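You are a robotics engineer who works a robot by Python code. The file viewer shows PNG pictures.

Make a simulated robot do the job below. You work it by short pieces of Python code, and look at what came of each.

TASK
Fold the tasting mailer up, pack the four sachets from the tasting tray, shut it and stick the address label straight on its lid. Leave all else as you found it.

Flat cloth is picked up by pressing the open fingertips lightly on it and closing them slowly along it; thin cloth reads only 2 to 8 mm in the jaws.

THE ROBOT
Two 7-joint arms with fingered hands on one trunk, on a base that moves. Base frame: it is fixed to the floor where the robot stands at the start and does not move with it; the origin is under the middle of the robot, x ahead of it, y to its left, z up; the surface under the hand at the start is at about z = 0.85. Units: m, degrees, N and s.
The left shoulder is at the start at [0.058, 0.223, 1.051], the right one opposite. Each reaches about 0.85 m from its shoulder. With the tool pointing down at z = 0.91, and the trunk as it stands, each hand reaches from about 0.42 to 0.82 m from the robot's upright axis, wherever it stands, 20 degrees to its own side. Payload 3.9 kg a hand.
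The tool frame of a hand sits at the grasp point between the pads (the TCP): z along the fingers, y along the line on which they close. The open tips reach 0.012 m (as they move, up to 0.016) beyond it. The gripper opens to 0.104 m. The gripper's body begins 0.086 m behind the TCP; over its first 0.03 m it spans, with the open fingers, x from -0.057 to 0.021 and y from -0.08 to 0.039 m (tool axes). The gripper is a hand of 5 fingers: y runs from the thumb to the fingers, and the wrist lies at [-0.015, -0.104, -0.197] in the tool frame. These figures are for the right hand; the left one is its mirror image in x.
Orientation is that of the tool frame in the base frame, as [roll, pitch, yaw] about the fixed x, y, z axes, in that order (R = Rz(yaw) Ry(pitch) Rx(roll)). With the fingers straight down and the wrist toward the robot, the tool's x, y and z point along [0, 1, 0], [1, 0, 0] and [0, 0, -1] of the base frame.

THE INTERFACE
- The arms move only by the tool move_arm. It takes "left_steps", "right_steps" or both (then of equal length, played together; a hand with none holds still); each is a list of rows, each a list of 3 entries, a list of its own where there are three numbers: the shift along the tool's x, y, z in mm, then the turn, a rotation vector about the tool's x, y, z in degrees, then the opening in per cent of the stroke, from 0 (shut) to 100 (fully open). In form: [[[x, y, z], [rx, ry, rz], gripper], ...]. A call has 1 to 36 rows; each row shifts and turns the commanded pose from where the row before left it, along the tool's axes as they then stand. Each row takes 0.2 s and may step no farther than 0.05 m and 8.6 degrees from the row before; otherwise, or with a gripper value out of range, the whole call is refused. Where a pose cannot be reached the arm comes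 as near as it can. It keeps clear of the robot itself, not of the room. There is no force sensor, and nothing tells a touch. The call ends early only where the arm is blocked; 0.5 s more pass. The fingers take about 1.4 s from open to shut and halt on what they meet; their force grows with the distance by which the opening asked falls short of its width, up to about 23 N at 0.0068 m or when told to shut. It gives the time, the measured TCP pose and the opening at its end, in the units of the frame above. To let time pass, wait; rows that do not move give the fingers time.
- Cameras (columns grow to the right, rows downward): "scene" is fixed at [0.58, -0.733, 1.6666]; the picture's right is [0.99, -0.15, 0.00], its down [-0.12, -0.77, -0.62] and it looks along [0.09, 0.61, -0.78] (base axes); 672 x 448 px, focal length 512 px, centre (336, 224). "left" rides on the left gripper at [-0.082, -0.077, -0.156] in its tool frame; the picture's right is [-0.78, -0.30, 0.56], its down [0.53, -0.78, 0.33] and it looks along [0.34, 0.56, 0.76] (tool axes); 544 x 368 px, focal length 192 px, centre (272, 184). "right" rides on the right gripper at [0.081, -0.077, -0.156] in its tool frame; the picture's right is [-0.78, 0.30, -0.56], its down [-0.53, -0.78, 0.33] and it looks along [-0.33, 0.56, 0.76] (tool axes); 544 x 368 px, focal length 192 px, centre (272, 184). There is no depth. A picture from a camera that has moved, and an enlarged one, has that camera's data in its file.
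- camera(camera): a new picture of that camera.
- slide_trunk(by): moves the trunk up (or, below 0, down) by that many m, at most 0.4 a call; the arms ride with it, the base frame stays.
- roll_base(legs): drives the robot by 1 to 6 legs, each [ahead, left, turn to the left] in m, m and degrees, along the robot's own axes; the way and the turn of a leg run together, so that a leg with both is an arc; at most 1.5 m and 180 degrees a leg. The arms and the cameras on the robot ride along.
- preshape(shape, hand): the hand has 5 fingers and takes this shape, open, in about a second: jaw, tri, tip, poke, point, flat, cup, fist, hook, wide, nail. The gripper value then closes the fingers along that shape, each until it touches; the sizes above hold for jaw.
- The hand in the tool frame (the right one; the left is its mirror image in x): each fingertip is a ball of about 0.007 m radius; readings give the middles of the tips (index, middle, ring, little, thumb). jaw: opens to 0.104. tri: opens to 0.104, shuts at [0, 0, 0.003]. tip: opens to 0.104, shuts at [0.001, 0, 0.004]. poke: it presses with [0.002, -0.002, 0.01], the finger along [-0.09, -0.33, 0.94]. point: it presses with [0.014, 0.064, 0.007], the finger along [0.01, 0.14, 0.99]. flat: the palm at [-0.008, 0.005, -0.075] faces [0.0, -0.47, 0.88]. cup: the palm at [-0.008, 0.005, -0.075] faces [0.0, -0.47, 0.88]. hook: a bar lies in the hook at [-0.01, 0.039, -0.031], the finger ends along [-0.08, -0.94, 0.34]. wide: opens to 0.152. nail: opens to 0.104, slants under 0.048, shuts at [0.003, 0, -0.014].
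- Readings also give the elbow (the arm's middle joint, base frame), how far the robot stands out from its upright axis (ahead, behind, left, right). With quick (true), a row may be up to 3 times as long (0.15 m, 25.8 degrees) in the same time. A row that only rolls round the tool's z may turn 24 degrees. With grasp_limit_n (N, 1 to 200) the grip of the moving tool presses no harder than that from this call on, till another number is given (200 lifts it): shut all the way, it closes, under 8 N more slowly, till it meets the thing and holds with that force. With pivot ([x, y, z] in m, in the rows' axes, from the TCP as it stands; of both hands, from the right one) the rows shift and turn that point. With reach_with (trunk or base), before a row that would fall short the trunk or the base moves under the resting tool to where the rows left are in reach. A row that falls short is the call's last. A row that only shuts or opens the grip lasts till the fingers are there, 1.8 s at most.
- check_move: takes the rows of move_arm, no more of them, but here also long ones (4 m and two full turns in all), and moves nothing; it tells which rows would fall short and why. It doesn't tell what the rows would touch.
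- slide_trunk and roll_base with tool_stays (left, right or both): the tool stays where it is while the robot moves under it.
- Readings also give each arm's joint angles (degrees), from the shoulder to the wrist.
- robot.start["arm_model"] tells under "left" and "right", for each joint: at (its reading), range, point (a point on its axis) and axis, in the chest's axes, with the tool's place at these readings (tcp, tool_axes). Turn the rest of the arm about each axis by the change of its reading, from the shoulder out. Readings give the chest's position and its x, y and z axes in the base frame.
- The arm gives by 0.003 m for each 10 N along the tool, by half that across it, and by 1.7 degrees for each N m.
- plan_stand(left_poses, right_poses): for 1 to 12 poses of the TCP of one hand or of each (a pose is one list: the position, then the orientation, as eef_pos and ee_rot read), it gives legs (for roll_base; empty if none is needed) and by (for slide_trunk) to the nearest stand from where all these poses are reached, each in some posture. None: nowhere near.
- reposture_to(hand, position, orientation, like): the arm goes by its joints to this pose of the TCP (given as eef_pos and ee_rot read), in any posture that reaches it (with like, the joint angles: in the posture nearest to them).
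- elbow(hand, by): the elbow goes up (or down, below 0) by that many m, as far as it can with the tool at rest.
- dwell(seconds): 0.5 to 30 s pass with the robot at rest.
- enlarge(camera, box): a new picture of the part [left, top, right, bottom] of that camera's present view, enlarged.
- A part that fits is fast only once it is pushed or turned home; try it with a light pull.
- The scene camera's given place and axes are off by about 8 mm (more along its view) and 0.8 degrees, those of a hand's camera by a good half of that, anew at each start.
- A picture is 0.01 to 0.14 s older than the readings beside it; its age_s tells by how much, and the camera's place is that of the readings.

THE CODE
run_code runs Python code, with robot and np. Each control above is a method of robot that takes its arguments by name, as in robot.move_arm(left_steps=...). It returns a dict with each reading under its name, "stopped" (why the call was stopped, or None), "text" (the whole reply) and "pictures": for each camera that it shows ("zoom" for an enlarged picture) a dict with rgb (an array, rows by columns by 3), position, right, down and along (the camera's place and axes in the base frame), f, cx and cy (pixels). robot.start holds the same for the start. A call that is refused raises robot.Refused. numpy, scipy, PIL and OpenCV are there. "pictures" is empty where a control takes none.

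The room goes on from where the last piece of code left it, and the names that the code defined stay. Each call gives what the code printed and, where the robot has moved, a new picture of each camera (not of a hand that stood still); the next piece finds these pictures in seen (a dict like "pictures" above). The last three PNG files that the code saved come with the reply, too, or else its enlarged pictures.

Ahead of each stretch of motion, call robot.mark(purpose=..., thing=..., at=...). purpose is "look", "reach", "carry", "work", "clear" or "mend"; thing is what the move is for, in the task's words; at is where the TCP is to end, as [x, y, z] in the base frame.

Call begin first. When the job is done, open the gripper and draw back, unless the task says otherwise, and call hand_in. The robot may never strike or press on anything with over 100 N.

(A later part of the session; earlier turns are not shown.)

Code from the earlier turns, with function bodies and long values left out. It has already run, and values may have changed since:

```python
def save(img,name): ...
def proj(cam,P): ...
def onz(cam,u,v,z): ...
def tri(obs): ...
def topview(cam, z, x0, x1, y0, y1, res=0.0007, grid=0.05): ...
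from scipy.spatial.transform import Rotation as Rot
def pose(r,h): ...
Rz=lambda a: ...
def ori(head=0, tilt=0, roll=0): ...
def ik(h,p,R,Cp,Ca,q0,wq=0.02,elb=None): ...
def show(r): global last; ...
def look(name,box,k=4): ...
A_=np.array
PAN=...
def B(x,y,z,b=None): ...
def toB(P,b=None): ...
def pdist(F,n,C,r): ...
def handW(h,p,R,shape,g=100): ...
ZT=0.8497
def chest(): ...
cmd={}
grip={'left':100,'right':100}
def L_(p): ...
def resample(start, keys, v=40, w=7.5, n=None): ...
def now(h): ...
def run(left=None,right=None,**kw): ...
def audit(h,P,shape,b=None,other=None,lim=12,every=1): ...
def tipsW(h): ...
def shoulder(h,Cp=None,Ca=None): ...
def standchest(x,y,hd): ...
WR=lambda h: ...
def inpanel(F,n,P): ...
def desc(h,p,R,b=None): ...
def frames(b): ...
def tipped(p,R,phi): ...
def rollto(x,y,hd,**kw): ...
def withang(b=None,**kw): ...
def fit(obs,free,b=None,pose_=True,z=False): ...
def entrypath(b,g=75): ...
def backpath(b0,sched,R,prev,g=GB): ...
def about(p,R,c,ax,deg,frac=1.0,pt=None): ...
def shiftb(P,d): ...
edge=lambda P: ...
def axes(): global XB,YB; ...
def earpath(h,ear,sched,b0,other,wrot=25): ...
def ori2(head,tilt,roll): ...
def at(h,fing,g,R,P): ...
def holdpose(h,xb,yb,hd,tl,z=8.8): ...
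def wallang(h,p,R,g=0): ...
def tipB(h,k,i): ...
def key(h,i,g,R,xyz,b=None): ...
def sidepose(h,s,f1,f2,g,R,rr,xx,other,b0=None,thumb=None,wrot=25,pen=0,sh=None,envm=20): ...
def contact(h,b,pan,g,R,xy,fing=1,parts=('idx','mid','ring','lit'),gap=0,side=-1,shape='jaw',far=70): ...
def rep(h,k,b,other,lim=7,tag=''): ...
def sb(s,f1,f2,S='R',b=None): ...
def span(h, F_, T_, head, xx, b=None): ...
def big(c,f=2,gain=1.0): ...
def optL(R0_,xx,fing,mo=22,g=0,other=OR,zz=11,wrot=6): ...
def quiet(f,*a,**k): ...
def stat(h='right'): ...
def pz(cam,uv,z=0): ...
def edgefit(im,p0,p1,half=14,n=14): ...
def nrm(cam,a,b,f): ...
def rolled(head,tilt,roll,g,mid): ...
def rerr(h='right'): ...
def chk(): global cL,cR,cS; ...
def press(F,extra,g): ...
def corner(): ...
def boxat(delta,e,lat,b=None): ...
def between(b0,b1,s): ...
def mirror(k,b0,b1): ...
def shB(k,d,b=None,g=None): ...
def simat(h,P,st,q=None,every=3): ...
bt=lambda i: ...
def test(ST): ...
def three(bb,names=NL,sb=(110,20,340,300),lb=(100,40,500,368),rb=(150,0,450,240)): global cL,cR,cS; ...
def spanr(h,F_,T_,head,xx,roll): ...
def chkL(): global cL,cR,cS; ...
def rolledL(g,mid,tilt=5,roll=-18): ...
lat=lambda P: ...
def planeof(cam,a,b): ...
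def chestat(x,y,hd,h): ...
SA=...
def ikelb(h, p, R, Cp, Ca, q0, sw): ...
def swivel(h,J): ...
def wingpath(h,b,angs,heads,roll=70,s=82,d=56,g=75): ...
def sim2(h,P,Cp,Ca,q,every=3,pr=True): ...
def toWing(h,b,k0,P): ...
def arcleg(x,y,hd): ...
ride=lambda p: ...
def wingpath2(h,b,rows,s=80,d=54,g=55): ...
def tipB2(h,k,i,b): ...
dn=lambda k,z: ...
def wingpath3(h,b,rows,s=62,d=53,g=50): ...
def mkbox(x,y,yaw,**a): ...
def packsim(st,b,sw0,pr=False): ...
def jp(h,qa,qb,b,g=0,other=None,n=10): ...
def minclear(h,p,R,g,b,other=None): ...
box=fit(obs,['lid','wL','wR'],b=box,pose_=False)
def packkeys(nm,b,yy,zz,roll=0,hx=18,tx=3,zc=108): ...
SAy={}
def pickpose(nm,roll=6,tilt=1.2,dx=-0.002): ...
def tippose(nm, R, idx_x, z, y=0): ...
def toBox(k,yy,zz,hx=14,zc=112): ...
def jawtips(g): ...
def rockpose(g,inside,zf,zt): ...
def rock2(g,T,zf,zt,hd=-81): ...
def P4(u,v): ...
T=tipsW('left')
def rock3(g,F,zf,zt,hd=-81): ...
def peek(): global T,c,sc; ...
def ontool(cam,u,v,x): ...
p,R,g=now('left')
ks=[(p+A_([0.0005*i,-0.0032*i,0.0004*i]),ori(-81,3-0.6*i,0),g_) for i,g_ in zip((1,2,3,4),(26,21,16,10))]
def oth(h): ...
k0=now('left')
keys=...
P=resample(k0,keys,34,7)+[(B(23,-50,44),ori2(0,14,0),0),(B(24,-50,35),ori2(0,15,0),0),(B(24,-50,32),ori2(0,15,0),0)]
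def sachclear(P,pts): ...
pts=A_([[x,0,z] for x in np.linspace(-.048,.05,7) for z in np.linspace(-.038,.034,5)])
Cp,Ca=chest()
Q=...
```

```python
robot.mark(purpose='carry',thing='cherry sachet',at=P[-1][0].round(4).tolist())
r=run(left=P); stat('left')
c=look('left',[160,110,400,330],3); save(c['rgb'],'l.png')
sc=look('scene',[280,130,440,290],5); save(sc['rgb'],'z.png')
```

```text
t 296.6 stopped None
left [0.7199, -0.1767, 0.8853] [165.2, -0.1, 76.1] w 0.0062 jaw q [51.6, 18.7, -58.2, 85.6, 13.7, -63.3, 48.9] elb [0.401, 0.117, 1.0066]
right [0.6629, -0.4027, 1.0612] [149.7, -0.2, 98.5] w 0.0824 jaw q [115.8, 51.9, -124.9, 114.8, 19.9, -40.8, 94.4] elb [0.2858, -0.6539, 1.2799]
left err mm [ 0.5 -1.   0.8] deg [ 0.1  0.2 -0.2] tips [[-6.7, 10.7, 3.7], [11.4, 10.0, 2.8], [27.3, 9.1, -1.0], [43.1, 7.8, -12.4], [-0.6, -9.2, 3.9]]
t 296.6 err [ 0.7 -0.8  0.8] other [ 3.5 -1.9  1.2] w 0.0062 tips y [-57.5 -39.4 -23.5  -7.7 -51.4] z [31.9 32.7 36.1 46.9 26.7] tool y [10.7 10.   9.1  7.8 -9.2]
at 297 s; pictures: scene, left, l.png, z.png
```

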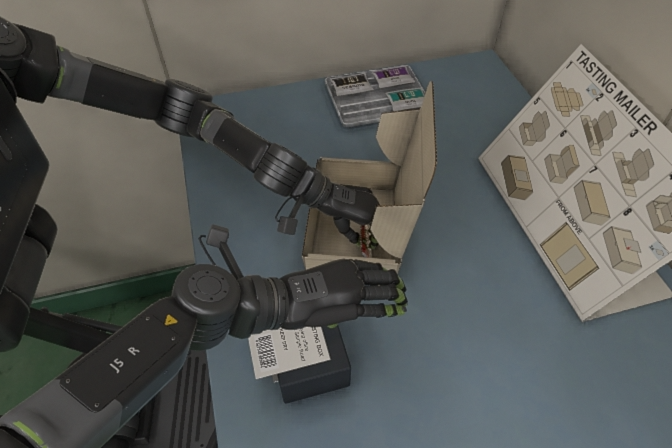

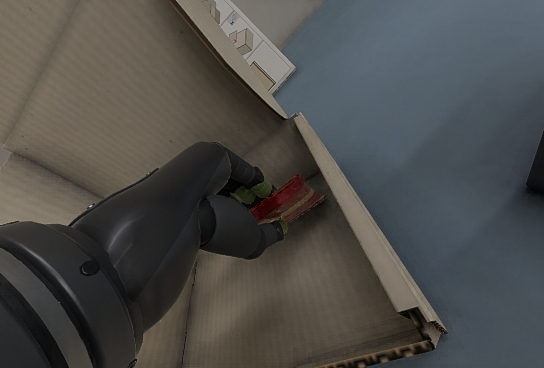

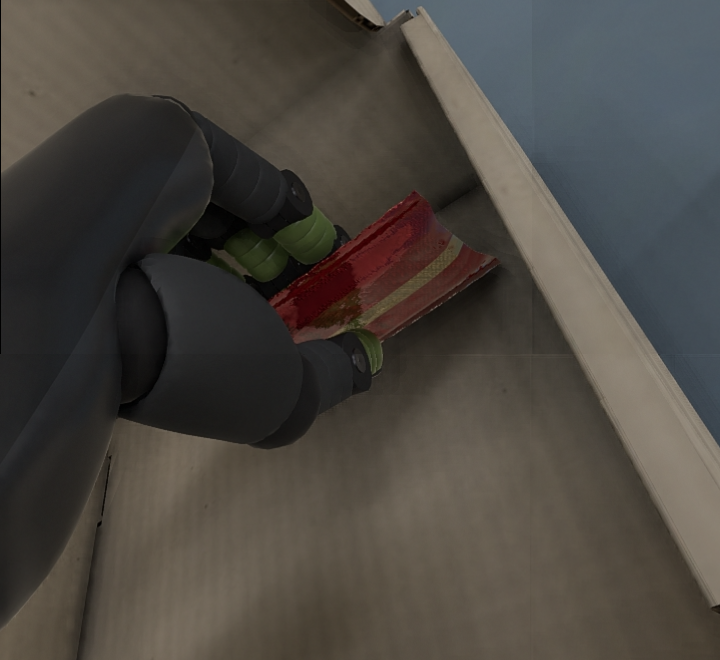

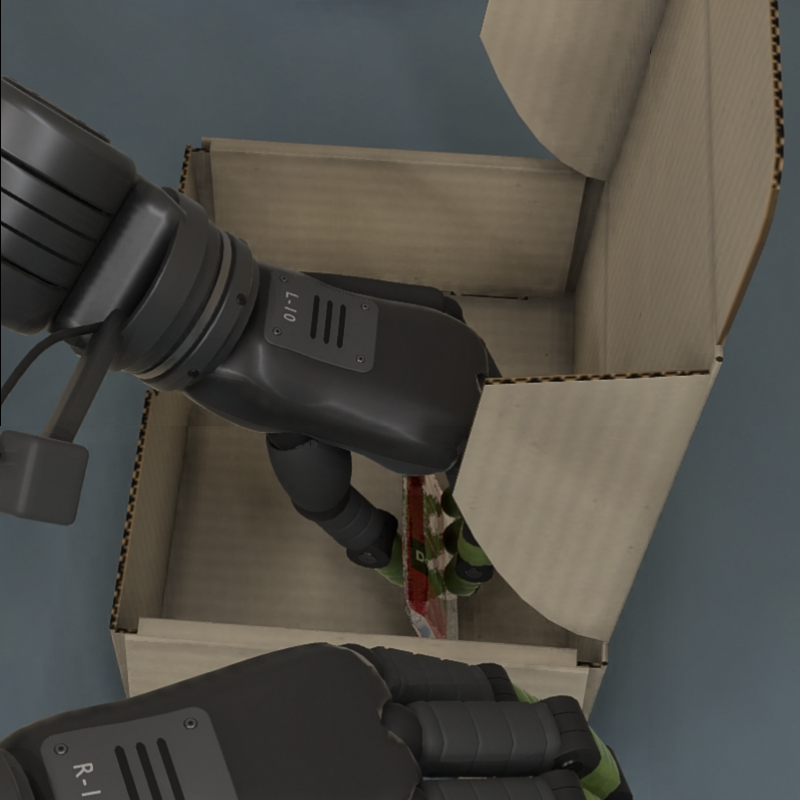

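```python
Q=[(B(22,-50,32),ori2(0,15,0),12),(B(17,-50,31),ori2(0,14,0),24),(B(10,-50,31),ori2(0,12,0),38),(B(4,-50,33),ori2(0,10,0),52),(B(0,-49,42),ori2(0,8,0),62),(B(0,-46,70),ori2(0,6,0),62),(B(-8,-40,102),ori2(0,4,0),62)]
audit('left',Q,'jaw',other=oth('left'),lim=14)
robot.mark(purpose='clear',thing='cherry sachet',at=Q[-1][0].round(4).tolist())
r=run(left=Q); stat('left')
c=look('left',[160,110,400,330],3); save(c['rgb'],'l.png')
sc=look('scene',[280,130,440,290],5); save(sc['rgb'],'z.png')
```

```text
2 table:thT 20
t 299.1 stopped None
left [0.6909, -0.1575, 0.9548] [176.0, 0.1, 76.3] w 0.0646 jaw q [58.8, 19.9, -53.1, 91.5, 29.3, -81.7, 42.6] elb [0.421, 0.125, 1.0413]
right [0.6631, -0.4025, 1.0611] [149.7, -0.2, 98.5] w 0.0824 jaw q [115.8, 51.9, -124.9, 114.9, 20.0, -40.8, 94.4] elb [0.2858, -0.6621, 1.2795]
left err mm [0.2 0.9 0.3] deg [-0.1  0.   0. ] tips [[-6.0, 39.0, 4.0], [10.3, 38.2, 4.2], [28.0, 39.9, 0.8], [41.4, 37.8, -10.3], [-0.3, -39.9, 3.4]]
t 299.1 err [-0.   1.   0.3] other [ 3.6 -1.7  1.1] w 0.0646 tips y [-45.  -28.7 -11.    2.4 -39.4] z [101.  100.8 104.2 115.1  96.1] tool y [ 39.   38.2  39.9  37.8 -39.9]
at 299 s; pictures: scene, left, l.png, z.png
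```

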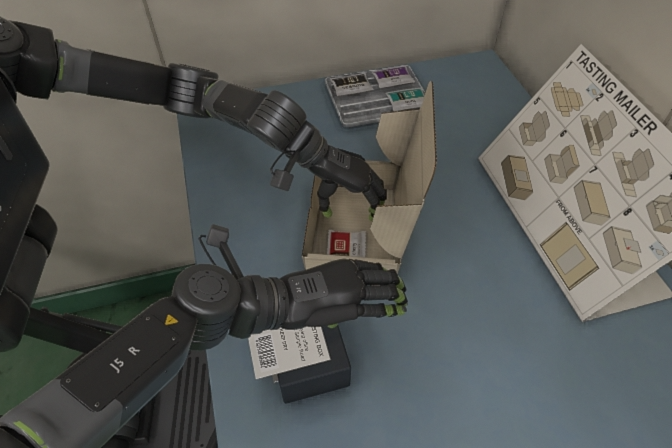

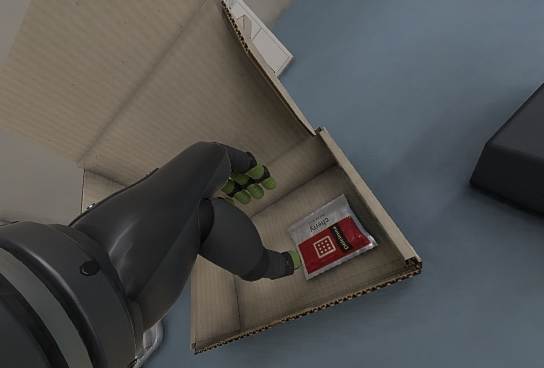

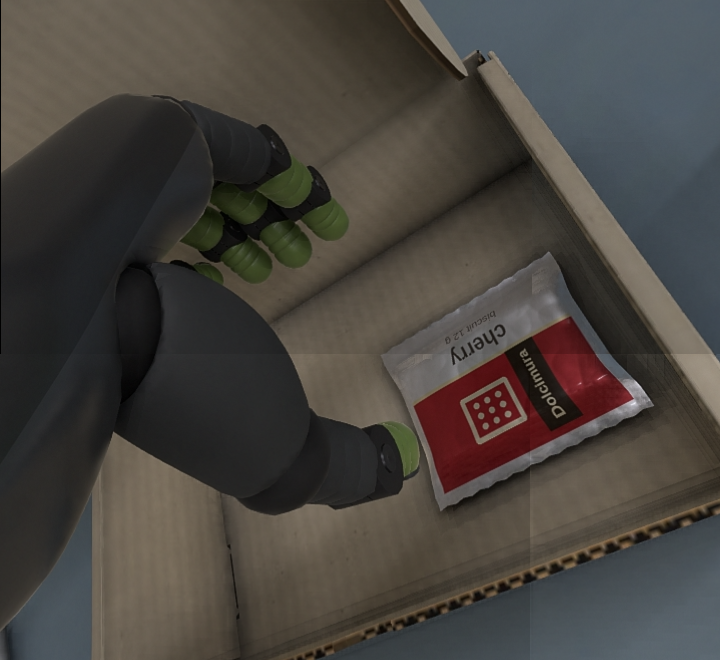

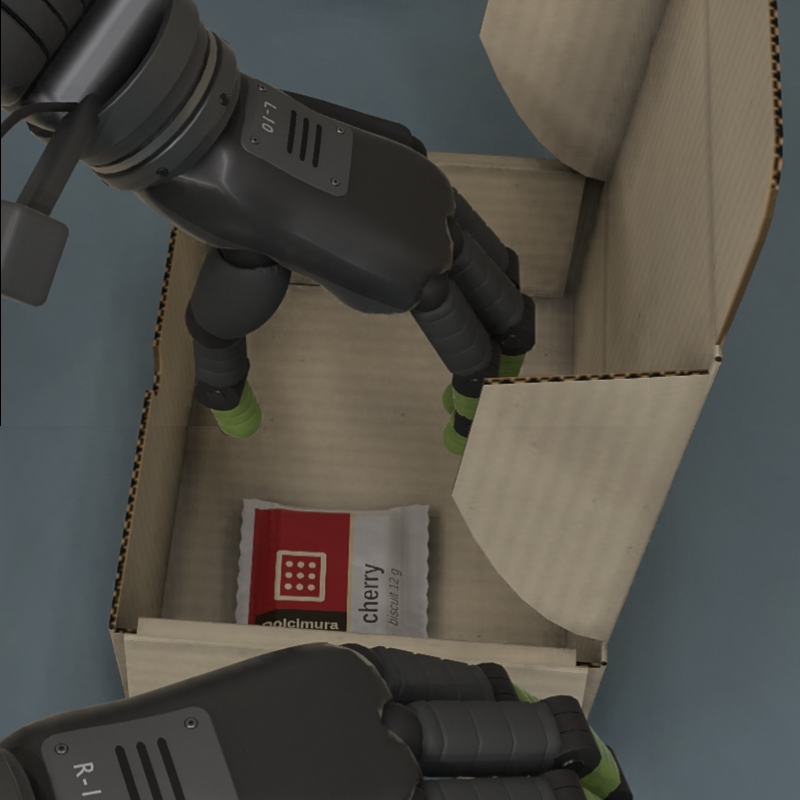

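```python
print([toB(onz(c,u,v,0.8525+0.006)).round(0) for u,v in [(382,355),(550,252),(654,407),(441,511)]])
st=look('scene',[318,58,438,138],6); save(st['rgb'],'z.png')
print(SA,SAy)
```

```text
[array([24., -6.,  6.]), array([  27., -100.,    6.]), array([ -46., -103.,    6.]), array([-50.,  -9.,   6.])]
(cam, z, x0, x1, y0, y1, res=0.0007, grid=0.05)
{'cherry': array([0.7207, 0.1137, 0.8565]), 'sesame': array([0.7779, 0.3219, 0.8732]), 'mint': array([0.9047, 0.2423, 0.8732]), 'plum': array([0.8876, 0.336 , 0.8732])} {'cherry': np.float64(6.932027257573487), 'sesame': np.float64(5.705411497878188), 'mint': np.float64(5.2120893884837205), 'plum': np.float64(5.808077838490346)}
at 299 s; pictures: z.png
```

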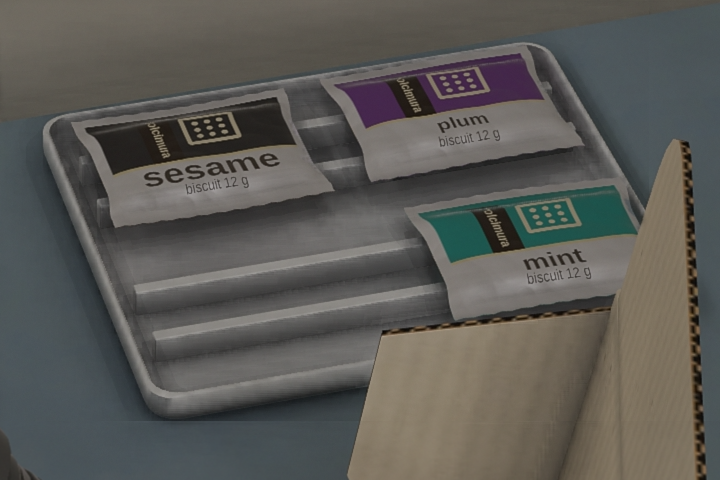

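```python
a=topview(st,0.8732,0.70,0.98,0.17,0.41,0.0003); b_=topview(st,0.865,0.70,0.98,0.17,0.41,0.0003)
save(a,'a.png'); save(b_,'b.png')
for nm,uv in dict(sesame=[(71,120),(287,90),(333,190),(113,227)],plum=[(322,79),(531,47),(583,145),(370,181)],mint=[(404,207),(625,180),(452,319)]).items():
    print(nm,[(onz(st,u,v,0.8732)*1000).round(1).tolist() for u,v in uv])
```

```text
sesame [[727.3, 355.1, 873.2], [821.6, 361.7, 873.2], [827.5, 290.9, 873.2], [733.8, 280.9, 873.2]]
plum [[837.9, 367.1, 873.2], [932.0, 375.8, 873.2], [937.1, 304.5, 873.2], [843.8, 294.5, 873.2]]
mint [[854.1, 275.3, 873.2], [948.5, 278.7, 873.2], [857.9, 202.6, 873.2]]
at 299 s; pictures: a.png, b.png
```

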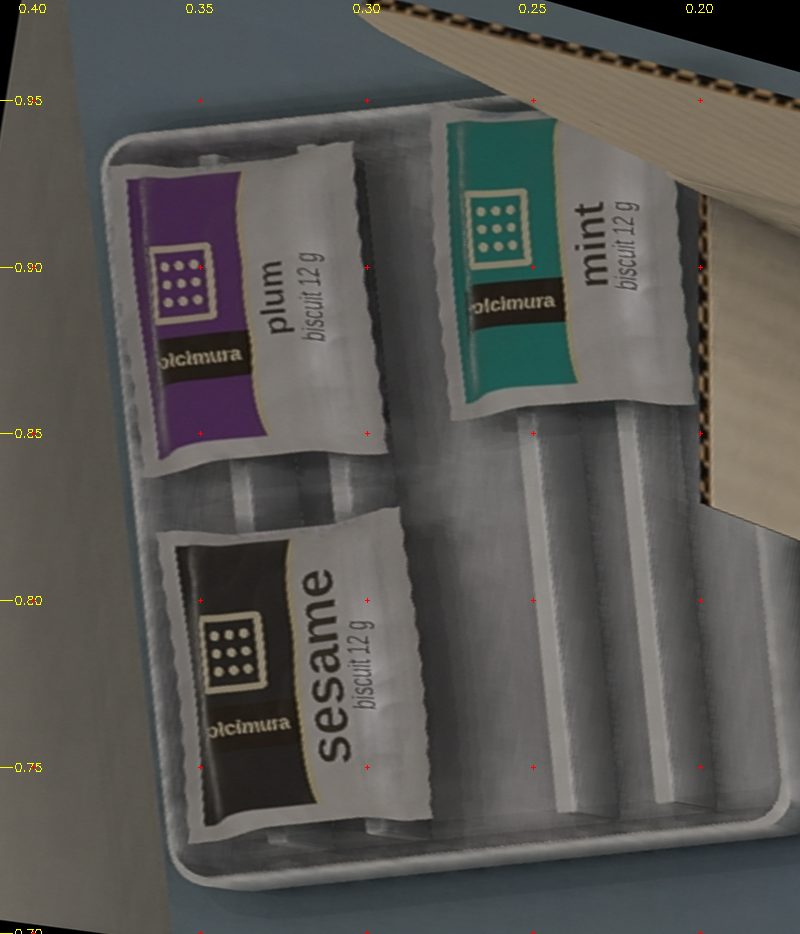

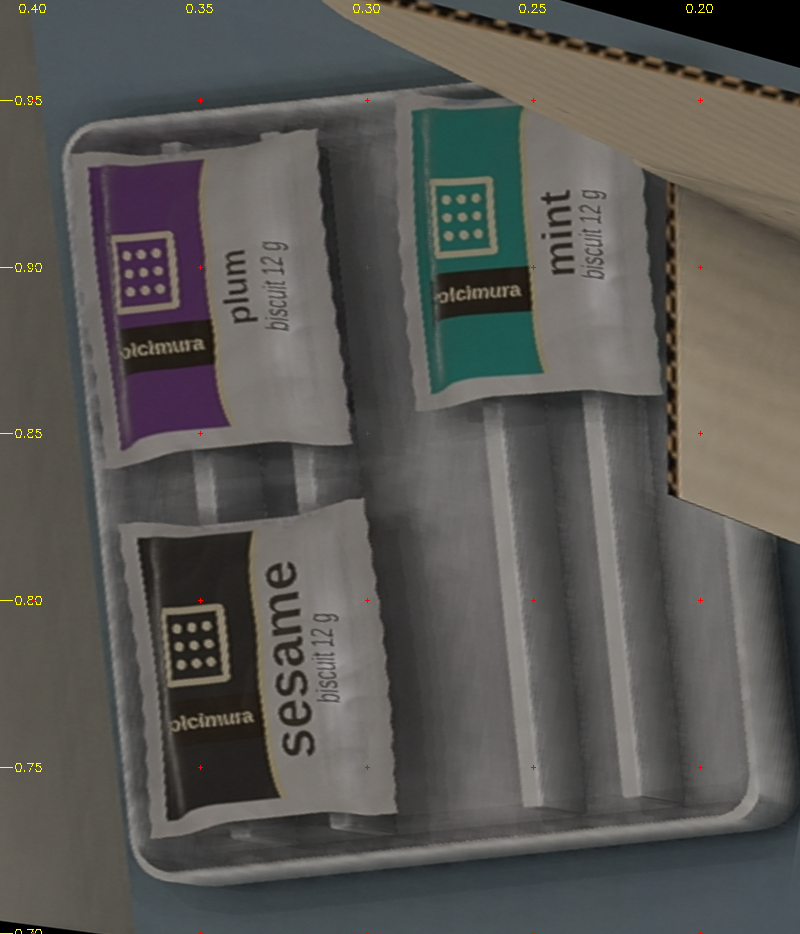

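```python
SA['mint']=A_([0.9032,0.2407,0.8732]); SAy['mint']=3.0
def wpose(nm,lean=9,tilt=0,dy=0,z=0.866,dx=0):
    R=ori(SAy[nm]+90,tilt,-lean); cen=SA[nm]+Rz(SAy[nm])@A_([dx,dy,0]); cen[2]=z
    return cen-R@A_([0.002,0,0.0035]),R
p,R=wpose('sesame'); print(p,R.round(2),p+R@WR('left'))
q0=A_(last['left_joint angles'])
for st_ in [(0.118,-0.10,-35,1.2),(0.118,-0.10,-35,1.24),(0.118,-0.10,-45,1.2),(0.118,-0.10,-45,1.24)]:
    Cp,Ca=chestat(*st_); print(st_,shoulder('left',Cp,Ca).round(3))
    for nm in('sesame','mint','plum'):
        for sw in(-20,-45):
            q,e,J,d=ikelb('left',*wpose(nm),Cp,Ca,A_([70,50,-50,50,0,-70,120.]),sw)
            print('  ',nm,sw,q.round(),round(e,1),'d %.3f'%d,J[3].round(2),'lat %.2f'%lat(J[3]))
```

```text
[0.7793 0.3221 0.8698] [[-0.98 -0.1   0.16]
 [-0.1   1.    0.02]
 [-0.16  0.   -0.99]] [0.7442 0.2141 1.062 ]
(0.118, -0.1, -35, 1.2) [0.256 0.075 1.199]
   sesame -20 [  7.  66.   1.  75.  28. -99. 116.] 0.0 d 0.526 [0.45 0.3  1.07] lat 0.29
   sesame -45 [  11.   52.   18.   75.    5. -104.  101.] 0.0 d 0.526 [0.45 0.26 1.01] lat 0.25
   mint -20 [ 67.  48. -54.  21.  30. -81. 107.] 0.0 d 0.627 [0.57 0.14 1.12] lat 0.12
   mint -45 [ 63.  45. -27.  21.   6. -82. 103.] 0.0 d 0.627 [0.56 0.13 1.1 ] lat 0.11
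   plum -20 [ 69.  51. -53.   7.  30. -71.  99.] 0.9 d 0.632 [0.57 0.15 1.13] lat 0.13
   plum -45 [ 68.  50. -39.   7.  17. -71.  98.] 0.9 d 0.632 [0.57 0.15 1.13] lat 0.13
(0.118, -0.1, -35, 1.24) [0.246 0.082 1.241]
   sesame -20 [ 10.  63.  -7.  68.  26. -94. 117.] 0.0 d 0.546 [0.45 0.29 1.1 ] lat 0.28
   sesame -45 [ 12.  49.  13.  68.   4. -98. 103.] 0.0 d 0.546 [0.44 0.25 1.04] lat 0.24
   mint -20 [ 69.  42. -97.   8.  68. -69. 109.] 12.3 d 0.646 [0.56 0.11 1.15] lat 0.09
   mint -45 [ 65.  41. -56.   8.  30. -71. 107.] 12.3 d 0.646 [0.56 0.11 1.15] lat 0.09
   plum -20 [  67.   50. -106.    8.   81.  -64.  104.] 16.1 d 0.650 [0.55 0.16 1.15] lat 0.14
   plum -45 [ 62.  49. -58.   8.  36. -67. 103.] 16.1 d 0.650 [0.55 0.16 1.15] lat 0.14
(0.118, -0.1, -45, 1.2) [0.284 0.049 1.199]
   sesame -20 [ 152.  118. -142.   80.   28.  -99.  115.] 0.0 d 0.508 [0.45 0.3  1.06] lat 0.29
   sesame -45 [ -10.   50.   43.   80.    6. -104.   98.] 0.0 d 0.508 [0.45 0.25 1.  ] lat 0.24
   mint -20 [ 40.  65. -28.  42.  29. -88. 111.] 0.0 d 0.602 [0.57 0.18 1.1 ] lat 0.16
   mint -45 [ 36.  57.  -1.  42.   6. -91. 102.] 0.0 d 0.602 [0.56 0.16 1.06] lat 0.14
   plum -20 [ 31.  69. -16.  35.  29. -81. 104.] 0.0 d 0.613 [0.55 0.21 1.1 ] lat 0.19
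   plum -45 [ 30.  62.   9.  35.   6. -84.  96.] 0.0 d 0.613 [0.55 0.19 1.08] lat 0.17
(0.118, -0.1, -45, 1.24) [0.276 0.057 1.241]
   sesame -20 [-23.  60.  28.  75.  25. -94. 116.] 0.0 d 0.525 [0.45 0.29 1.09] lat 0.28
   sesame -45 [ -9.  48.  38.  75.   4. -98. 101.] 0.0 d 0.525 [0.44 0.24 1.03] lat 0.23
   mint -20 [ 45.  59. -35.  29.  28. -80. 110.] 0.0 d 0.620 [0.57 0.15 1.13] lat 0.13
   mint -45 [ 41.  53.  -8.  29.   5. -82. 104.] 0.0 d 0.620 [0.57 0.14 1.11] lat 0.11
   plum -20 [ 44.  62. -31.  17.  29. -71. 102.] 0.0 d 0.629 [0.57 0.17 1.14] lat 0.15
   plum -45 [ 42.  59.  -5.  17.   5. -72.  98.] 0.0 d 0.629 [0.57 0.16 1.13] lat 0.14
at 299 s; pictures: none, as the robot has not moved
```

```python
def trip_out(nm,k,g=76):
    p,R=wpose(nm)
    keys=[(B(-40,30,122),ori2(14,4,-1),g),(B(-62,110,122),ori2(38,3,-3),g),(B(-62,200,115),ori2(66,2,-5),g),(p+A_([-0.035,-0.045,0.075]),ori(SAy[nm]+80,0,-8),g),(p+A_([-0.003,0,0.035]),R,g)]
    return resample(k,keys,40,8.2)
def trip_in(nm,yy,zz,g=58,hr=8):
    p,R=wpose(nm)
    keys=[(p+A_([-0.003,-0.002,0.035]),R,g),(p+A_([-0.035,-0.05,0.075]),ori(SAy[nm]+80,0,-8),g),(B(-70,205,112),ori2(66,0,-5),g),(B(-66,120,116),ori2(38,0,-3),g),(B(-30,max(yy,0)*0.8+10,112),ori2(hr+6,0,0),g),(B(-2,yy,92),ori2(hr,0,0),g),(B(0,yy,zz),ori2(hr,0,0),g)]
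    return resample((p,R,g),keys,34,7.5)
def simrun(P,Cp,Ca,q,tag):
    L=[];Z=[];E=[];S=[];Qs=[]
    for p,R,g in P:
        q,e,J=ik('left',p,R,Cp,Ca,q); L.append(lat(J[3])); Z.append(J[3][2]); E.append(e); S.append(swivel('left',J)); Qs.append(q)
    Qs=A_(Qs); print('  ',tag,len(P),'lat max %.2f zmin %.2f err %.1f sw %.0f..%.0f end %.0f'%(max(L),min(Z),max(E),min(S),max(S),S[-1]),q.round(),'dq',np.abs(np.diff(Qs,axis=0)).max().round() if len(P)>1 else 0); return q
def simbase(k,s0,s1,q,n=10):
    L=[];Z=[]
    for s in np.linspace(0,1,n+1)[1:]:
        Cp,Ca=chestat(*(A_(s0)*(1-s)+A_(s1)*s)); q,e,J=ik('left',k[0],k[1],Cp,Ca,q); L.append(lat(J[3])); Z.append(J[3][2])
    print('   base lat max %.2f zmin %.2f sw %.0f err %.1f'%(max(L),min(Z),swivel('left',J),e),q.round()); return q
s0=(0.1088,-0.171,-4.9,1.2)
for s1 in [(0.118,-0.10,-35,1.15),(0.118,-0.10,-42,1.2),(0.118,-0.13,-42,1.17)]:
  for sw0 in (None,-65):
    print(s1,sw0); q=q0
    if sw0: q=ikelb('left',*cmd['left'],*chestat(*s0),q0,sw0)[0]
    q=simbase(now('left'),s0,s1,q); Cp,Ca=chestat(*s1); k=now('left')
    for nm,yy,zz in[('sesame',50,10),('mint',-50,22),('plum',50,22)]:
        P=trip_out(nm,k); P+=[(*wpose(nm),70)]; q=simrun(P,Cp,Ca,q,nm+' out')
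        P=trip_in(nm,yy,zz); k=(B(0,yy,100),ori2(8,0,0),76); q=simrun(P+resample(P[-1],[k]),Cp,Ca,q,nm+' in')
```

```text
(0.118, -0.1, -35, 1.15) None
   base lat max 0.13 zmin 1.00 sw -33 err 0.0 [  52.   47.  -37.  118.   32. -102.   60.]
   sesame out 16 lat max 0.33 zmin 1.01 err 0.0 sw -32..12 end 12 [ 51.  90. -62.  81.  57. -90. 130.] dq 10.0
   sesame in 23 lat max 0.33 zmin 1.07 err 0.0 sw -13..9 end -13 [ 65.  68. -55. 116.  49. -89.  70.] dq 7.0
   mint out 16 lat max 0.29 zmin 1.08 err 0.0 sw -18..-6 end -17 [ 69.  58. -55.  40.  34. -91. 109.] dq 15.0
   mint in 23 lat max 0.30 zmin 1.04 err 0.0 sw -18..-4 end -18 [ 72.  51. -61. 112.  43. -99.  77.] dq 12.0
   plum out 18 lat max 0.30 zmin 1.08 err 0.0 sw -16..-2 end -12 [ 68.  65. -57.  35.  38. -85. 104.] dq 18.0
   plum in 23 lat max 0.31 zmin 1.08 err 0.0 sw -13..-2 end -11 [ 68.  69. -59. 116.  50. -88.  71.] dq 14.0
(0.118, -0.1, -35, 1.15) -65
   base lat max 0.06 zmin 0.91 sw -64 err 0.0 [  39.   24.  -11.  118.   10. -112.   33.]
   sesame out 16 lat max 0.33 zmin 0.96 err 0.0 sw -46..12 end 12 [ 51.  90. -62.  81.  57. -90. 130.] dq 15.0
   sesame in 23 lat max 0.33 zmin 1.07 err 0.0 sw -13..9 end -13 [ 65.  68. -55. 116.  49. -89.  70.] dq 7.0
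   mint out 16 lat max 0.29 zmin 1.08 err 0.0 sw -18..-6 end -17 [ 69.  58. -55.  40.  34. -91. 109.] dq 15.0
   mint in 23 lat max 0.30 zmin 1.04 err 0.0 sw -18..-4 end -18 [ 72.  51. -61. 112.  43. -99.  77.] dq 12.0
   plum out 18 lat max 0.30 zmin 1.08 err 0.0 sw -16..-2 end -12 [ 68.  65. -57.  35.  38. -85. 104.] dq 18.0
   plum in 23 lat max 0.31 zmin 1.08 err 0.0 sw -13..-2 end -11 [ 68.  69. -59. 116.  50. -88.  71.] dq 14.0
(0.118, -0.1, -42, 1.2) None
   base lat max 0.15 zmin 1.04 sw -25 err 0.0 [ 38.  58. -36. 119.  31. -93.  67.]
   sesame out 16 lat max 0.29 zmin 1.08 err 0.0 sw -22..34 end 32 [ 19.  96. -53.  79.  67. -74. 138.] dq 10.0
   sesame in 23 lat max 0.29 zmin 1.09 err 0.0 sw -12..34 end -12 [ 32.  73. -32. 118.  42. -85.  72.] dq 9.0
   mint out 16 lat max 0.28 zmin 1.10 err 0.0 sw -21..11 end -21 [ 50.  61. -37.  38.  28. -87. 110.] dq 15.0
   mint in 23 lat max 0.29 zmin 1.05 err 0.0 sw -22..13 end -22 [ 49.  56. -47. 114.  35. -97.  76.] dq 13.0
   plum out 18 lat max 0.29 zmin 1.09 err 0.0 sw -18..15 end -7 [ 49.  68. -47.  31.  41. -78. 106.] dq 19.0
   plum in 23 lat max 0.29 zmin 1.12 err 0.0 sw -7..15 end -6 [ 45.  77. -48. 118.  45. -81.  76.] dq 16.0
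(0.118, -0.1, -42, 1.2) -65
   base lat max 0.07 zmin 0.94 sw -61 err 0.0 [  24.   29.   -5.  119.    9. -104.   36.]
   sesame out 16 lat max 0.31 zmin 0.94 err 0.0 sw -61..-12 end -16 [-22.  66.  28.  79.  31. -98. 117.] dq 17.0
   sesame in 23 lat max 0.31 zmin 1.08 err 0.0 sw -23..34 end 23 [-42. 109.  25. 118.  52. -62.  93.] dq 8.0
   mint out 16 lat max 0.29 zmin 1.16 err 31.2 sw -3..69 end 69 [-64. 122.  -0.  56. 106. -55. 129.] dq 31.0
   mint in 23 lat max 0.13 zmin 1.26 err 13.5 sw 54..69 end 54 [-45. 145.  16. 114.  62. -47. 119.] dq 12.0
   plum out 18 lat max 0.22 zmin 1.24 err 26.1 sw 47..67 end 67 [-64. 113.  -0.  49. 105. -54. 122.] dq 18.0
   plum in 23 lat max 0.17 zmin 1.24 err 9.4 sw 61..68 end 66 [-34. 144.  -8. 118.  50. -31. 126.] dq 13.0
(0.118, -0.13, -42, 1.17) None
   base lat max 0.15 zmin 1.03 sw -21 err 0.0 [ 38.  65. -30. 125.  38. -94.  67.]
   sesame out 16 lat max 0.27 zmin 1.08 err 0.0 sw -16..35 end 35 [ 30. 102. -63.  79.  70. -72. 133.] dq 10.0
   sesame in 23 lat max 0.27 zmin 1.12 err 0.0 sw -3..33 end -3 [ 33.  86. -31. 122.  51. -79.  73.] dq 9.0
   mint out 16 lat max 0.27 zmin 1.09 err 0.0 sw -16..18 end -15 [ 51.  68. -40.  42.  35. -88. 108.] dq 15.0
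   mint in 23 lat max 0.27 zmin 1.06 err 0.0 sw -18..17 end -18 [ 53.  64. -46. 120.  42. -98.  77.] dq 12.0
   plum out 18 lat max 0.27 zmin 1.10 err 0.0 sw -13..17 end -2 [ 54.  74. -53.  32.  47. -78. 103.] dq 19.0
   plum in 23 lat max 0.28 zmin 1.13 err 0.0 sw -3..16 end -1 [ 51.  87. -51. 122.  51. -78.  75.] dq 16.0
(0.118, -0.13, -42, 1.17) -65
   base lat max 0.06 zmin 0.92 sw -62 err 0.0 [  25.   32.    2.  125.   14. -110.   33.]
   sesame out 16 lat max 0.29 zmin 0.94 err 0.0 sw -54..-11 end -11 [-36.  69.  42.  79.  37. -96. 115.] dq 15.0
   sesame in 23 lat max 0.29 zmin 1.07 err 0.0 sw -21..18 end 5 [-46.  93.  44. 122.  53. -74.  78.] dq 8.0
   mint out 16 lat max 0.27 zmin 1.11 err 8.4 sw -11..70 end 70 [-64. 121.   0.  48. 111. -58. 120.] dq 26.0
   mint in 23 lat max 0.13 zmin 1.23 err 0.0 sw 57..68 end 58 [-32. 145.   7. 120.  64. -42. 117.] dq 13.0
   plum out 18 lat max 0.19 zmin 1.20 err 10.6 sw 51..68 end 68 [-64. 112.   0.  41. 111. -56. 112.] dq 28.0
   plum in 23 lat max 0.15 zmin 1.21 err 0.0 sw 58..71 end 66 [-21. 144. -16. 122.  52. -28. 120.] dq 21.0
at 299 s; pictures: none, as the robot has not moved
```

```python
print(last['stands out'],last['robot x, y, heading'],last['chest position'])
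s1=(0.114,-0.112,-46,1.2)
q=simbase(now('left'),s0,s1,q0); Cp,Ca=chestat(*s1); k=now('left')
for nm,yy,zz in[('sesame',50,10),('mint',-50,22),('plum',50,22)]:
    P=trip_out(nm,k); P+=[(*wpose(nm),70)]; q=simrun(P,Cp,Ca,q,nm+' out'); audit('left',P[:-1],'jaw',other=oth('left'),lim=14)
    P=trip_in(nm,yy,zz); k=(B(0,yy,100),ori2(8,0,0),76); q=simrun(P+resample(P[-1],[k]),Cp,Ca,q,nm+' in'); audit('left',P[1:],'jaw',other=oth('left'),lim=14)
q=A_(last['right_joint angles'])
for s in np.linspace(0,1,9)[1:]:
    Cp,Ca=chestat(*(A_(s0)*(1-s)+A_(s1)*s)); q,e,J=ik('right',*cmd['right'],Cp,Ca,q); print(q.round(),round(e,1),J[3].round(2))
print(arcleg(*s1[:3]))
```

```text
[0.649, 0.358, 0.396, 0.549] [0.1088, -0.171, -4.9] [0.0862, -0.1692, 1.2011]
   base lat max 0.16 zmin 1.04 sw -17 err 0.0 [ 31.  68. -32. 123.  35. -89.  72.]
   sesame out 16 lat max 0.27 zmin 1.12 err 0.0 sw -11..42 end 42 [ 26. 101. -68.  78.  72. -67. 138.] dq 11.0
14 wall:mid1 8
   sesame in 23 lat max 0.27 zmin 1.15 err 0.0 sw 3..40 end 3 [ 27.  88. -34. 121.  47. -75.  79.] dq 9.0
14 wL:ring1 11(221,197)
15 wL:lit1 0(221,183)
16 wL:lit1 0(198,165) | iL:litT 14(27,193)
17 eBL:lit2 9(152,172) | wL:lit1 8(166,159) | sL:lit2 12(34,202) | tL:lit2 7(34,223) | iL:lit2 5(34,206)
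18 base:midT -1(34,66) | eBL:lit1 7(139,165) | sL:lit1 11(39,182) | tL:lit1 6(22,223) | iL:lit1 4(39,225) | table:midT 2
   mint out 16 lat max 0.26 zmin 1.12 err 0.0 sw -8..23 end -8 [ 44.  69. -42.  40.  40. -84. 112.] dq 15.0
   mint in 23 lat max 0.27 zmin 1.08 err 0.0 sw -15..23 end -15 [ 47.  66. -46. 117.  39. -94.  80.] dq 13.0
19 base:midT 11(34,-34) | table:midT 14
   plum out 18 lat max 0.27 zmin 1.13 err 0.0 sw -9..23 end 8 [ 46.  75. -57.  30.  55. -73. 107.] dq 19.0
16 wall:mid1 6
   plum in 23 lat max 0.28 zmin 1.16 err 0.0 sw 4..22 end 4 [ 44.  88. -52. 121.  48. -74.  80.] dq 16.0
15 wL:mid1 13(221,198)
16 wL:lit1 12(228,199)
17 wL:lit1 0(212,167)
18 eBL:litT 12(152,177) | wL:lit1 3(179,161) | tL:lit2 9(32,225) | iL:lit2 8(32,199)
19 base:midT 11(34,66) | eBL:lit1 7(151,166) | sL:lit1 11(39,194) | tL:lit1 5(35,222) | iL:lit1 4(39,213) | table:midT 14
[ 113.   45. -123.  110.   21.  -37.   95.] 0.0 [ 0.27 -0.64  1.28]
[ 112.   38. -122.  105.   22.  -34.   95.] 0.0 [ 0.26 -0.62  1.29]
[ 111.   32. -121.  100.   22.  -29.   94.] 0.0 [ 0.25 -0.61  1.29]
[ 110.   26. -120.   94.   24.  -25.   93.] 0.0 [ 0.23 -0.59  1.29]
[ 109.   20. -120.   89.   25.  -21.   92.] 0.0 [ 0.22 -0.57  1.29]
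[ 109.   13. -120.   83.   27.  -16.   92.] 0.0 [ 0.21 -0.54  1.29]
[ 109.    6. -121.   77.   28.  -10.   92.] 0.0 [ 0.2  -0.52  1.29]
[ 109.   -1. -123.   70.   30.   -5.   92.] 0.0 [ 0.2  -0.49  1.29]
[-0.0211, 0.0567, -41.1]
at 299 s; pictures: none, as the robot has not moved
```

```python
robot.mark(purpose='reach',thing='sesame sachet',at=L_(wpose('sesame')[0]))
r=robot.roll_base(legs=[arcleg(*s1[:3])],tool_stays='both'); show(r); print(r['robot x, y, heading'],r['chest position'],r['stands out'])
for h in('left','right'):
    p,R=pose(r,h); print(h,((p-cmd[h][0])*1000).round(1),np.degrees(Rot.from_matrix(R@cmd[h][1].T).as_rotvec()).round(1))
print(r['text'][:500])
```

```text
t 305.8 stopped None
left [0.692, -0.1562, 0.9539] [176.2, 0.1, 76.5] w 0.0646 jaw q [31.9, 68.4, -31.9, 123.7, 35.3, -88.8, 72.5] elb [0.5549, 0.1816, 1.0949]
right [0.6633, -0.4004, 1.0621] [150.0, -0.1, 98.2] w 0.0824 jaw q [108.8, 0.1, -122.4, 70.7, 34.8, -5.0, 86.7] elb [0.1949, -0.4913, 1.2878]
[0.1087, -0.1108, -45.8] [0.0995, -0.0928, 1.2001] [0.656, 0.359, 0.604, 0.285]
left [ 1.3  2.2 -0.6] [-0.1  0.2  0.2]
right [ 3.3 -0.4  2.1] [0.1 0.  0.2]
time_s: 305.8
left_eef_pos: [0.692, -0.1562, 0.9539]
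left_ee_rot: [176.2, 0.1, 76.5]
left_gripper_width: 0.0646
left_shape: jaw
left_fingertips: [[-0.006, 0.039, 0.004], [0.0103, 0.0382, 0.0042], [0.028, 0.0399, 0.0008], [0.0407, 0.0384, -0.0113], [-0.0003, -0.0399, 0.0034]]
left_joint angles: [31.9, 68.4, -31.9, 123.7, 35.3, -88.8, 72.5]
left_elbow: [0.5549, 0.1816, 1.0949]
right_eef_pos: [0.6633, -0.4004, 1.0621]
right_ee_rot: [150.0, -0.1, 98.2]
right_gripper_width: 0.0824
right_shape: jaw
ri
at 306 s; pictures: scene
```

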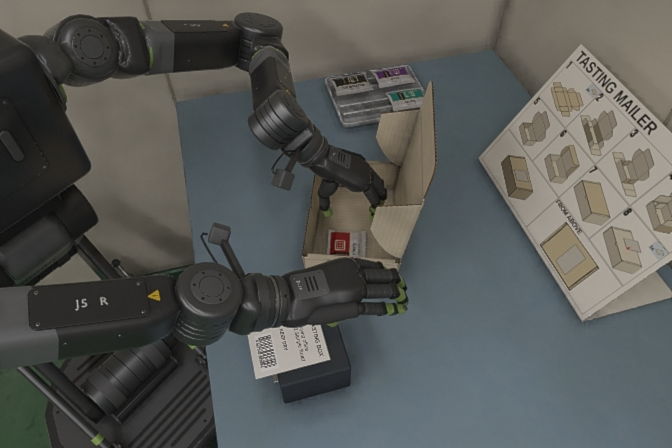

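```python
for h in('left','right'):
    p,R=pose(last,h); cmd[h]=((p+cmd[h][0])/2,cmd[h][1])
def wpose(nm,lean=9,tilt=0,dy=0,z=0.866,dx=0):
    R=ori(SAy[nm]+90,tilt,-lean); cen=SA[nm]+Rz(SAy[nm])@A_([dx,dy,0]); cen[2]=z
    return cen-R@A_([0.005,0,0.0035]),R
def trip_out(nm,k,g=76,dy=-0.002):
    p,R=wpose(nm,dy=dy)
    keys=[(B(-40,25,122),ori2(12,4,0),g),(B(-64,105,122),ori2(36,3,-2),g),(B(-64,200,115),ori2(66,2,-5),g),(p+A_([-0.035,-0.045,0.07]),ori(SAy[nm]+80,0,-8),g),(p+A_([-0.003,0,0.03]),R,g)]
    return resample(k,keys,40,8.2)
P=trip_out('sesame',now('left')); audit('left',P,'jaw',other=oth('left'),lim=14); simrun(P,*chest(),A_(last['left_joint angles']),'out')
robot.mark(purpose='reach',thing='sesame sachet',at=L_(wpose('sesame')[0]))
r=run(left=P)
c=look('left',[180,110,380,320],4); save(c['rgb'],'l.png')
st=look('scene',[310,40,430,130],6); save(st['rgb'],'z.png'); print((tipsW('left')*1000).round(1),lat(A_(last['left_elbow'])))
```

```text
15 wall:mid1 10
   out 16 lat max 0.27 zmin 1.12 err 0.0 sw -12..40 end 40 [ 28. 105. -67.  82.  73. -70. 137.] dq 10.0
t 309.7 stopped None
left [0.7755, 0.3199, 0.9002] [-179.8, 8.7, -174.0] w 0.08 jaw q [24.2, 106.0, -65.0, 82.7, 74.6, -68.4, 137.5] elb [0.5007, 0.2699, 1.2712]
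right [0.6628, -0.4013, 1.0618] [149.8, 0.1, 98.3] w 0.0824 jaw q [108.7, 0.3, -122.3, 70.8, 34.7, -5.0, 86.6] elb [0.1957, -0.4952, 1.2891]
left err mm [-3.9 -0.5 -0. ] deg [-0.2  0.3  0.3] tips [[-6.6, 46.7, 3.8], [12.5, 45.7, 4.1], [27.9, 47.0, 1.1], [42.9, 48.1, -14.5], [-0.1, -47.8, 2.3]]
[[777.7 367.1 897.3]
 [759.1 364.1 894.1]
 [743.3 363.8 894.7]
 [726.1 363.1 907.9]
 [780.9 272.4 898.1]] 0.25429562721436283
at 310 s; pictures: scene, left, l.png, z.png
```

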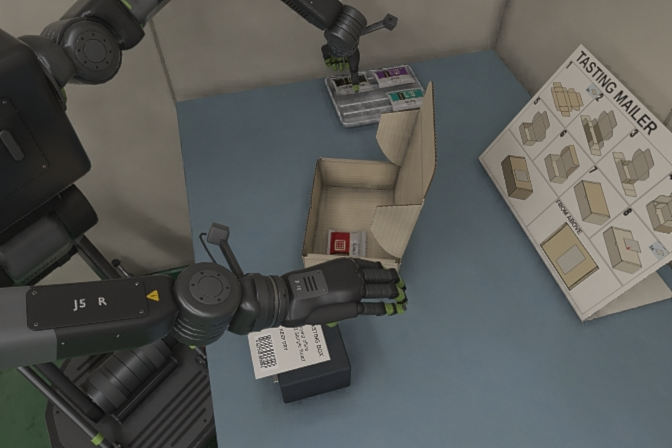

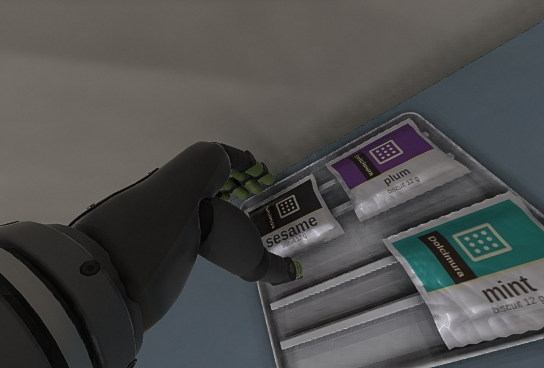

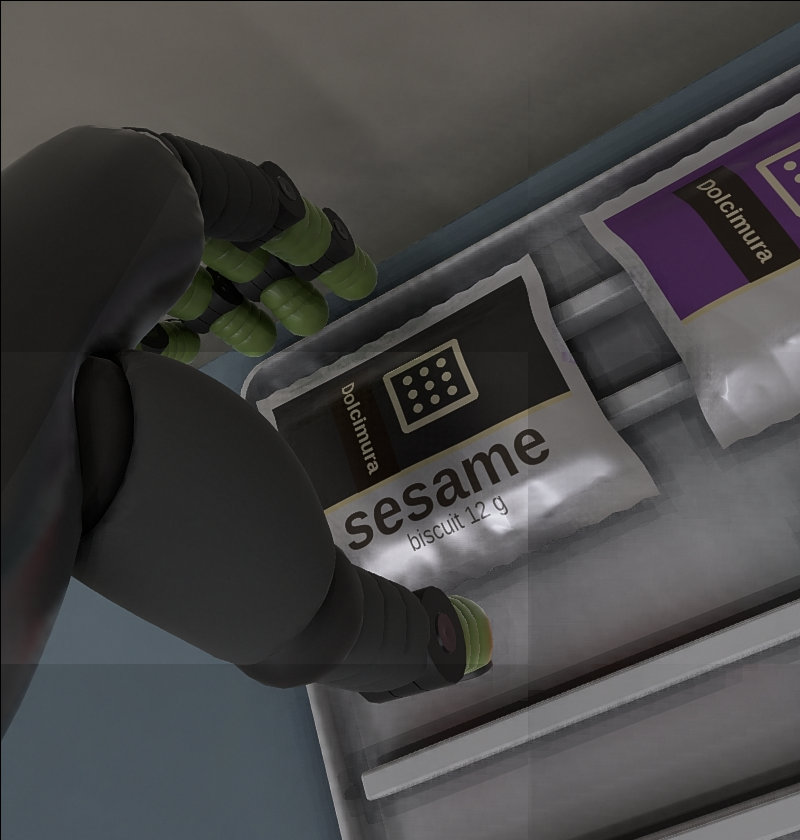

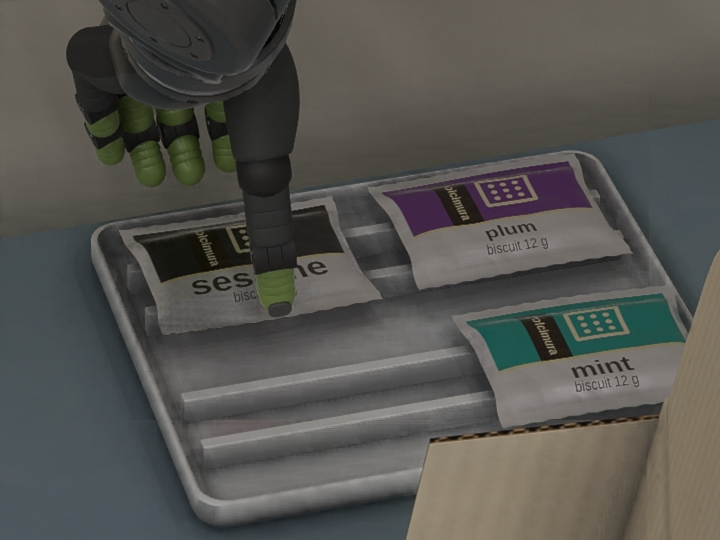

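```python
print('tips in scene',proj(st,tipsW('left')).round(0).tolist())
for nm,a,b_ in [('sesFL',(527,255),(335,198)),('sesFR',(658,494),(382,298)),('sesNL',(254,401),(119,229)),('plumNL',(581,215),(369,188)),('plumNR',(724,449),(418,289))]:
    print(nm,(onz(c,*a,0.8732)*1000).round(1),(onz(st,*b_,0.8732)*1000).round(1),(tri([(c,*a),(st,*b_)])[0]*1000).round(1))
print('left edge',[(onz(c,u,v,0.8732)*1000).round(1).tolist() for u,v in [(450,297),(390,333),(330,366)]])
print('right edge',[(onz(c,u,v,0.8732)*1000).round(1).tolist() for u,v in [(590,524),(520,562),(470,585)]])
print('rim',[(onz(c,u,v,0.865)*1000).round(1).tolist() for u,v in [(600,178),(500,237),(400,293),(300,345)]])
print('table edge',[(onz(c,u,v,ZT)*1000).round(1).tolist() for u,v in [(800,22),(600,137),(400,250)]])
```

```text
tips in scene [[233.0, 152.0], [190.0, 166.0], [153.0, 169.0], [113.0, 146.0], [280.0, 286.0]]
sesFL [823.1 364.8 873.2] [821.6 361.7 873.2] [822.8 367.1 869.3]
sesFR [830.9 292.5 873.2] [827.9 290.9 873.2] [829.7 293.4 870.8]
sesNL [730.3 355.7 873.2] [727.2 354.4 873.2] [728.  357.9 870.1]
plumNL [840.8 369.7 873.2] [837.4 366.4 873.2] [840.  373.7 867.5]
plumNR [848.  297.4 873.2] [843.8 294.5 873.2] [846.6 298.7 869.6]
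left edge [[798.5, 362.1, 873.2], [778.3, 358.9, 873.2], [757.5, 356.6, 873.2]]
right edge [[814.1, 290.8, 873.2], [795.5, 287.5, 873.2], [782.1, 285.9, 873.2]]
rim [[850.0, 383.9, 865.0], [816.9, 379.3, 865.0], [782.1, 375.4, 865.0], [745.1, 372.6, 865.0]]
table edge [[922.6, 416.3, 849.7], [856.4, 408.8, 849.7], [781.7, 401.1, 849.7]]
at 310 s; pictures: none, as the robot has not moved
```

```python
p,R=pose(last,'left'); cmd['left']=(p.copy(),cmd['left'][1])
def gpose(cen,yaw,z,dy,g,lean=6.5):
    # cen: sachet centre; dy: shift of the pinch's middle to the fingers' side; z: height of the middle of index and middle tips
    R=ori(yaw+90,0,-lean); q=A_([cen[0],cen[1],z])+Rz(yaw)@A_([0,dy/1000,0])
    return (q-R@A_([0.005,0,0.0038]),R,g)
cen=(0.7785,0.3222); yw=5.9
G=[gpose(cen,yw,0.882,0.2,76),gpose(cen,yw,0.874,0.2,76),gpose(cen,yw,0.8712,0,76),gpose(cen,yw,0.868,-2,76),gpose(cen,yw,0.8645,-2,71),gpose(cen,yw,0.8635,-1,66),gpose(cen,yw,0.8635,-0.5,61)]
for k in G: print(((k[0]+k[1]@A_([-0.006,jawtips(k[2])[0][1],0.004]))*1000).round(1),((k[0]+k[1]@jawtips(k[2])[1])*1000).round(1))
robot.mark(purpose='reach',thing='sesame sachet',at=L_(G[-1][0]))
r=run(left=G,grasp_limit_n=8)
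def peek2():
    global c,st,T
    T=tipsW('left'); print((T*1000).round(1).tolist())
    c=look('left',[190,130,360,310],4); save(c['rgb'],'l.png')
    st=look('scene',[318,50,438,135],6); save(st['rgb'],'z.png')
peek2()
```

```text
[784.6 370.1 883. ] [788.1 276.3 883.4]
[784.6 370.1 875. ] [788.1 276.3 875.4]
[784.6 369.9 872.2] [788.2 276.1 872.6]
[784.8 367.9 869. ] [788.4 274.1 869.4]
[785.1 365.3 865.5] [788.1 276.7 865.9]
[785.2 363.8 864.5] [787.7 280.3 864.9]
[785.4 361.7 864.5] [787.4 283.3 864.9]
t 311.7 stopped None
left [0.7849, 0.3278, 0.8737] [178.9, 6.9, -174.0] w 0.0634 jaw q [23.2, 100.0, -63.9, 75.1, 73.2, -69.5, 134.2] elb [0.5137, 0.2629, 1.2409]
right [0.6626, -0.4, 1.0607] [150.0, 0.0, 98.3] w 0.0824 jaw q [108.8, 0.0, -122.4, 70.6, 34.8, -5.0, 86.7] elb [0.2008, -0.4954, 1.2867]
left err mm [1.8 5.6 5.9] deg [ 1.1 -0.3  0.2] tips [[-6.6, 45.2, 2.1], [11.1, 38.8, 3.2], [28.3, 41.3, 0.7], [42.6, 42.5, -12.3], [-0.8, -36.1, 3.4]]
[[786.8, 373.5, 873.3], [770.2, 365.3, 869.9], [752.6, 365.9, 870.4], [736.9, 365.2, 881.6], [789.9, 292.1, 869.7]]
at 312 s; pictures: scene, left, l.png, z.png
```

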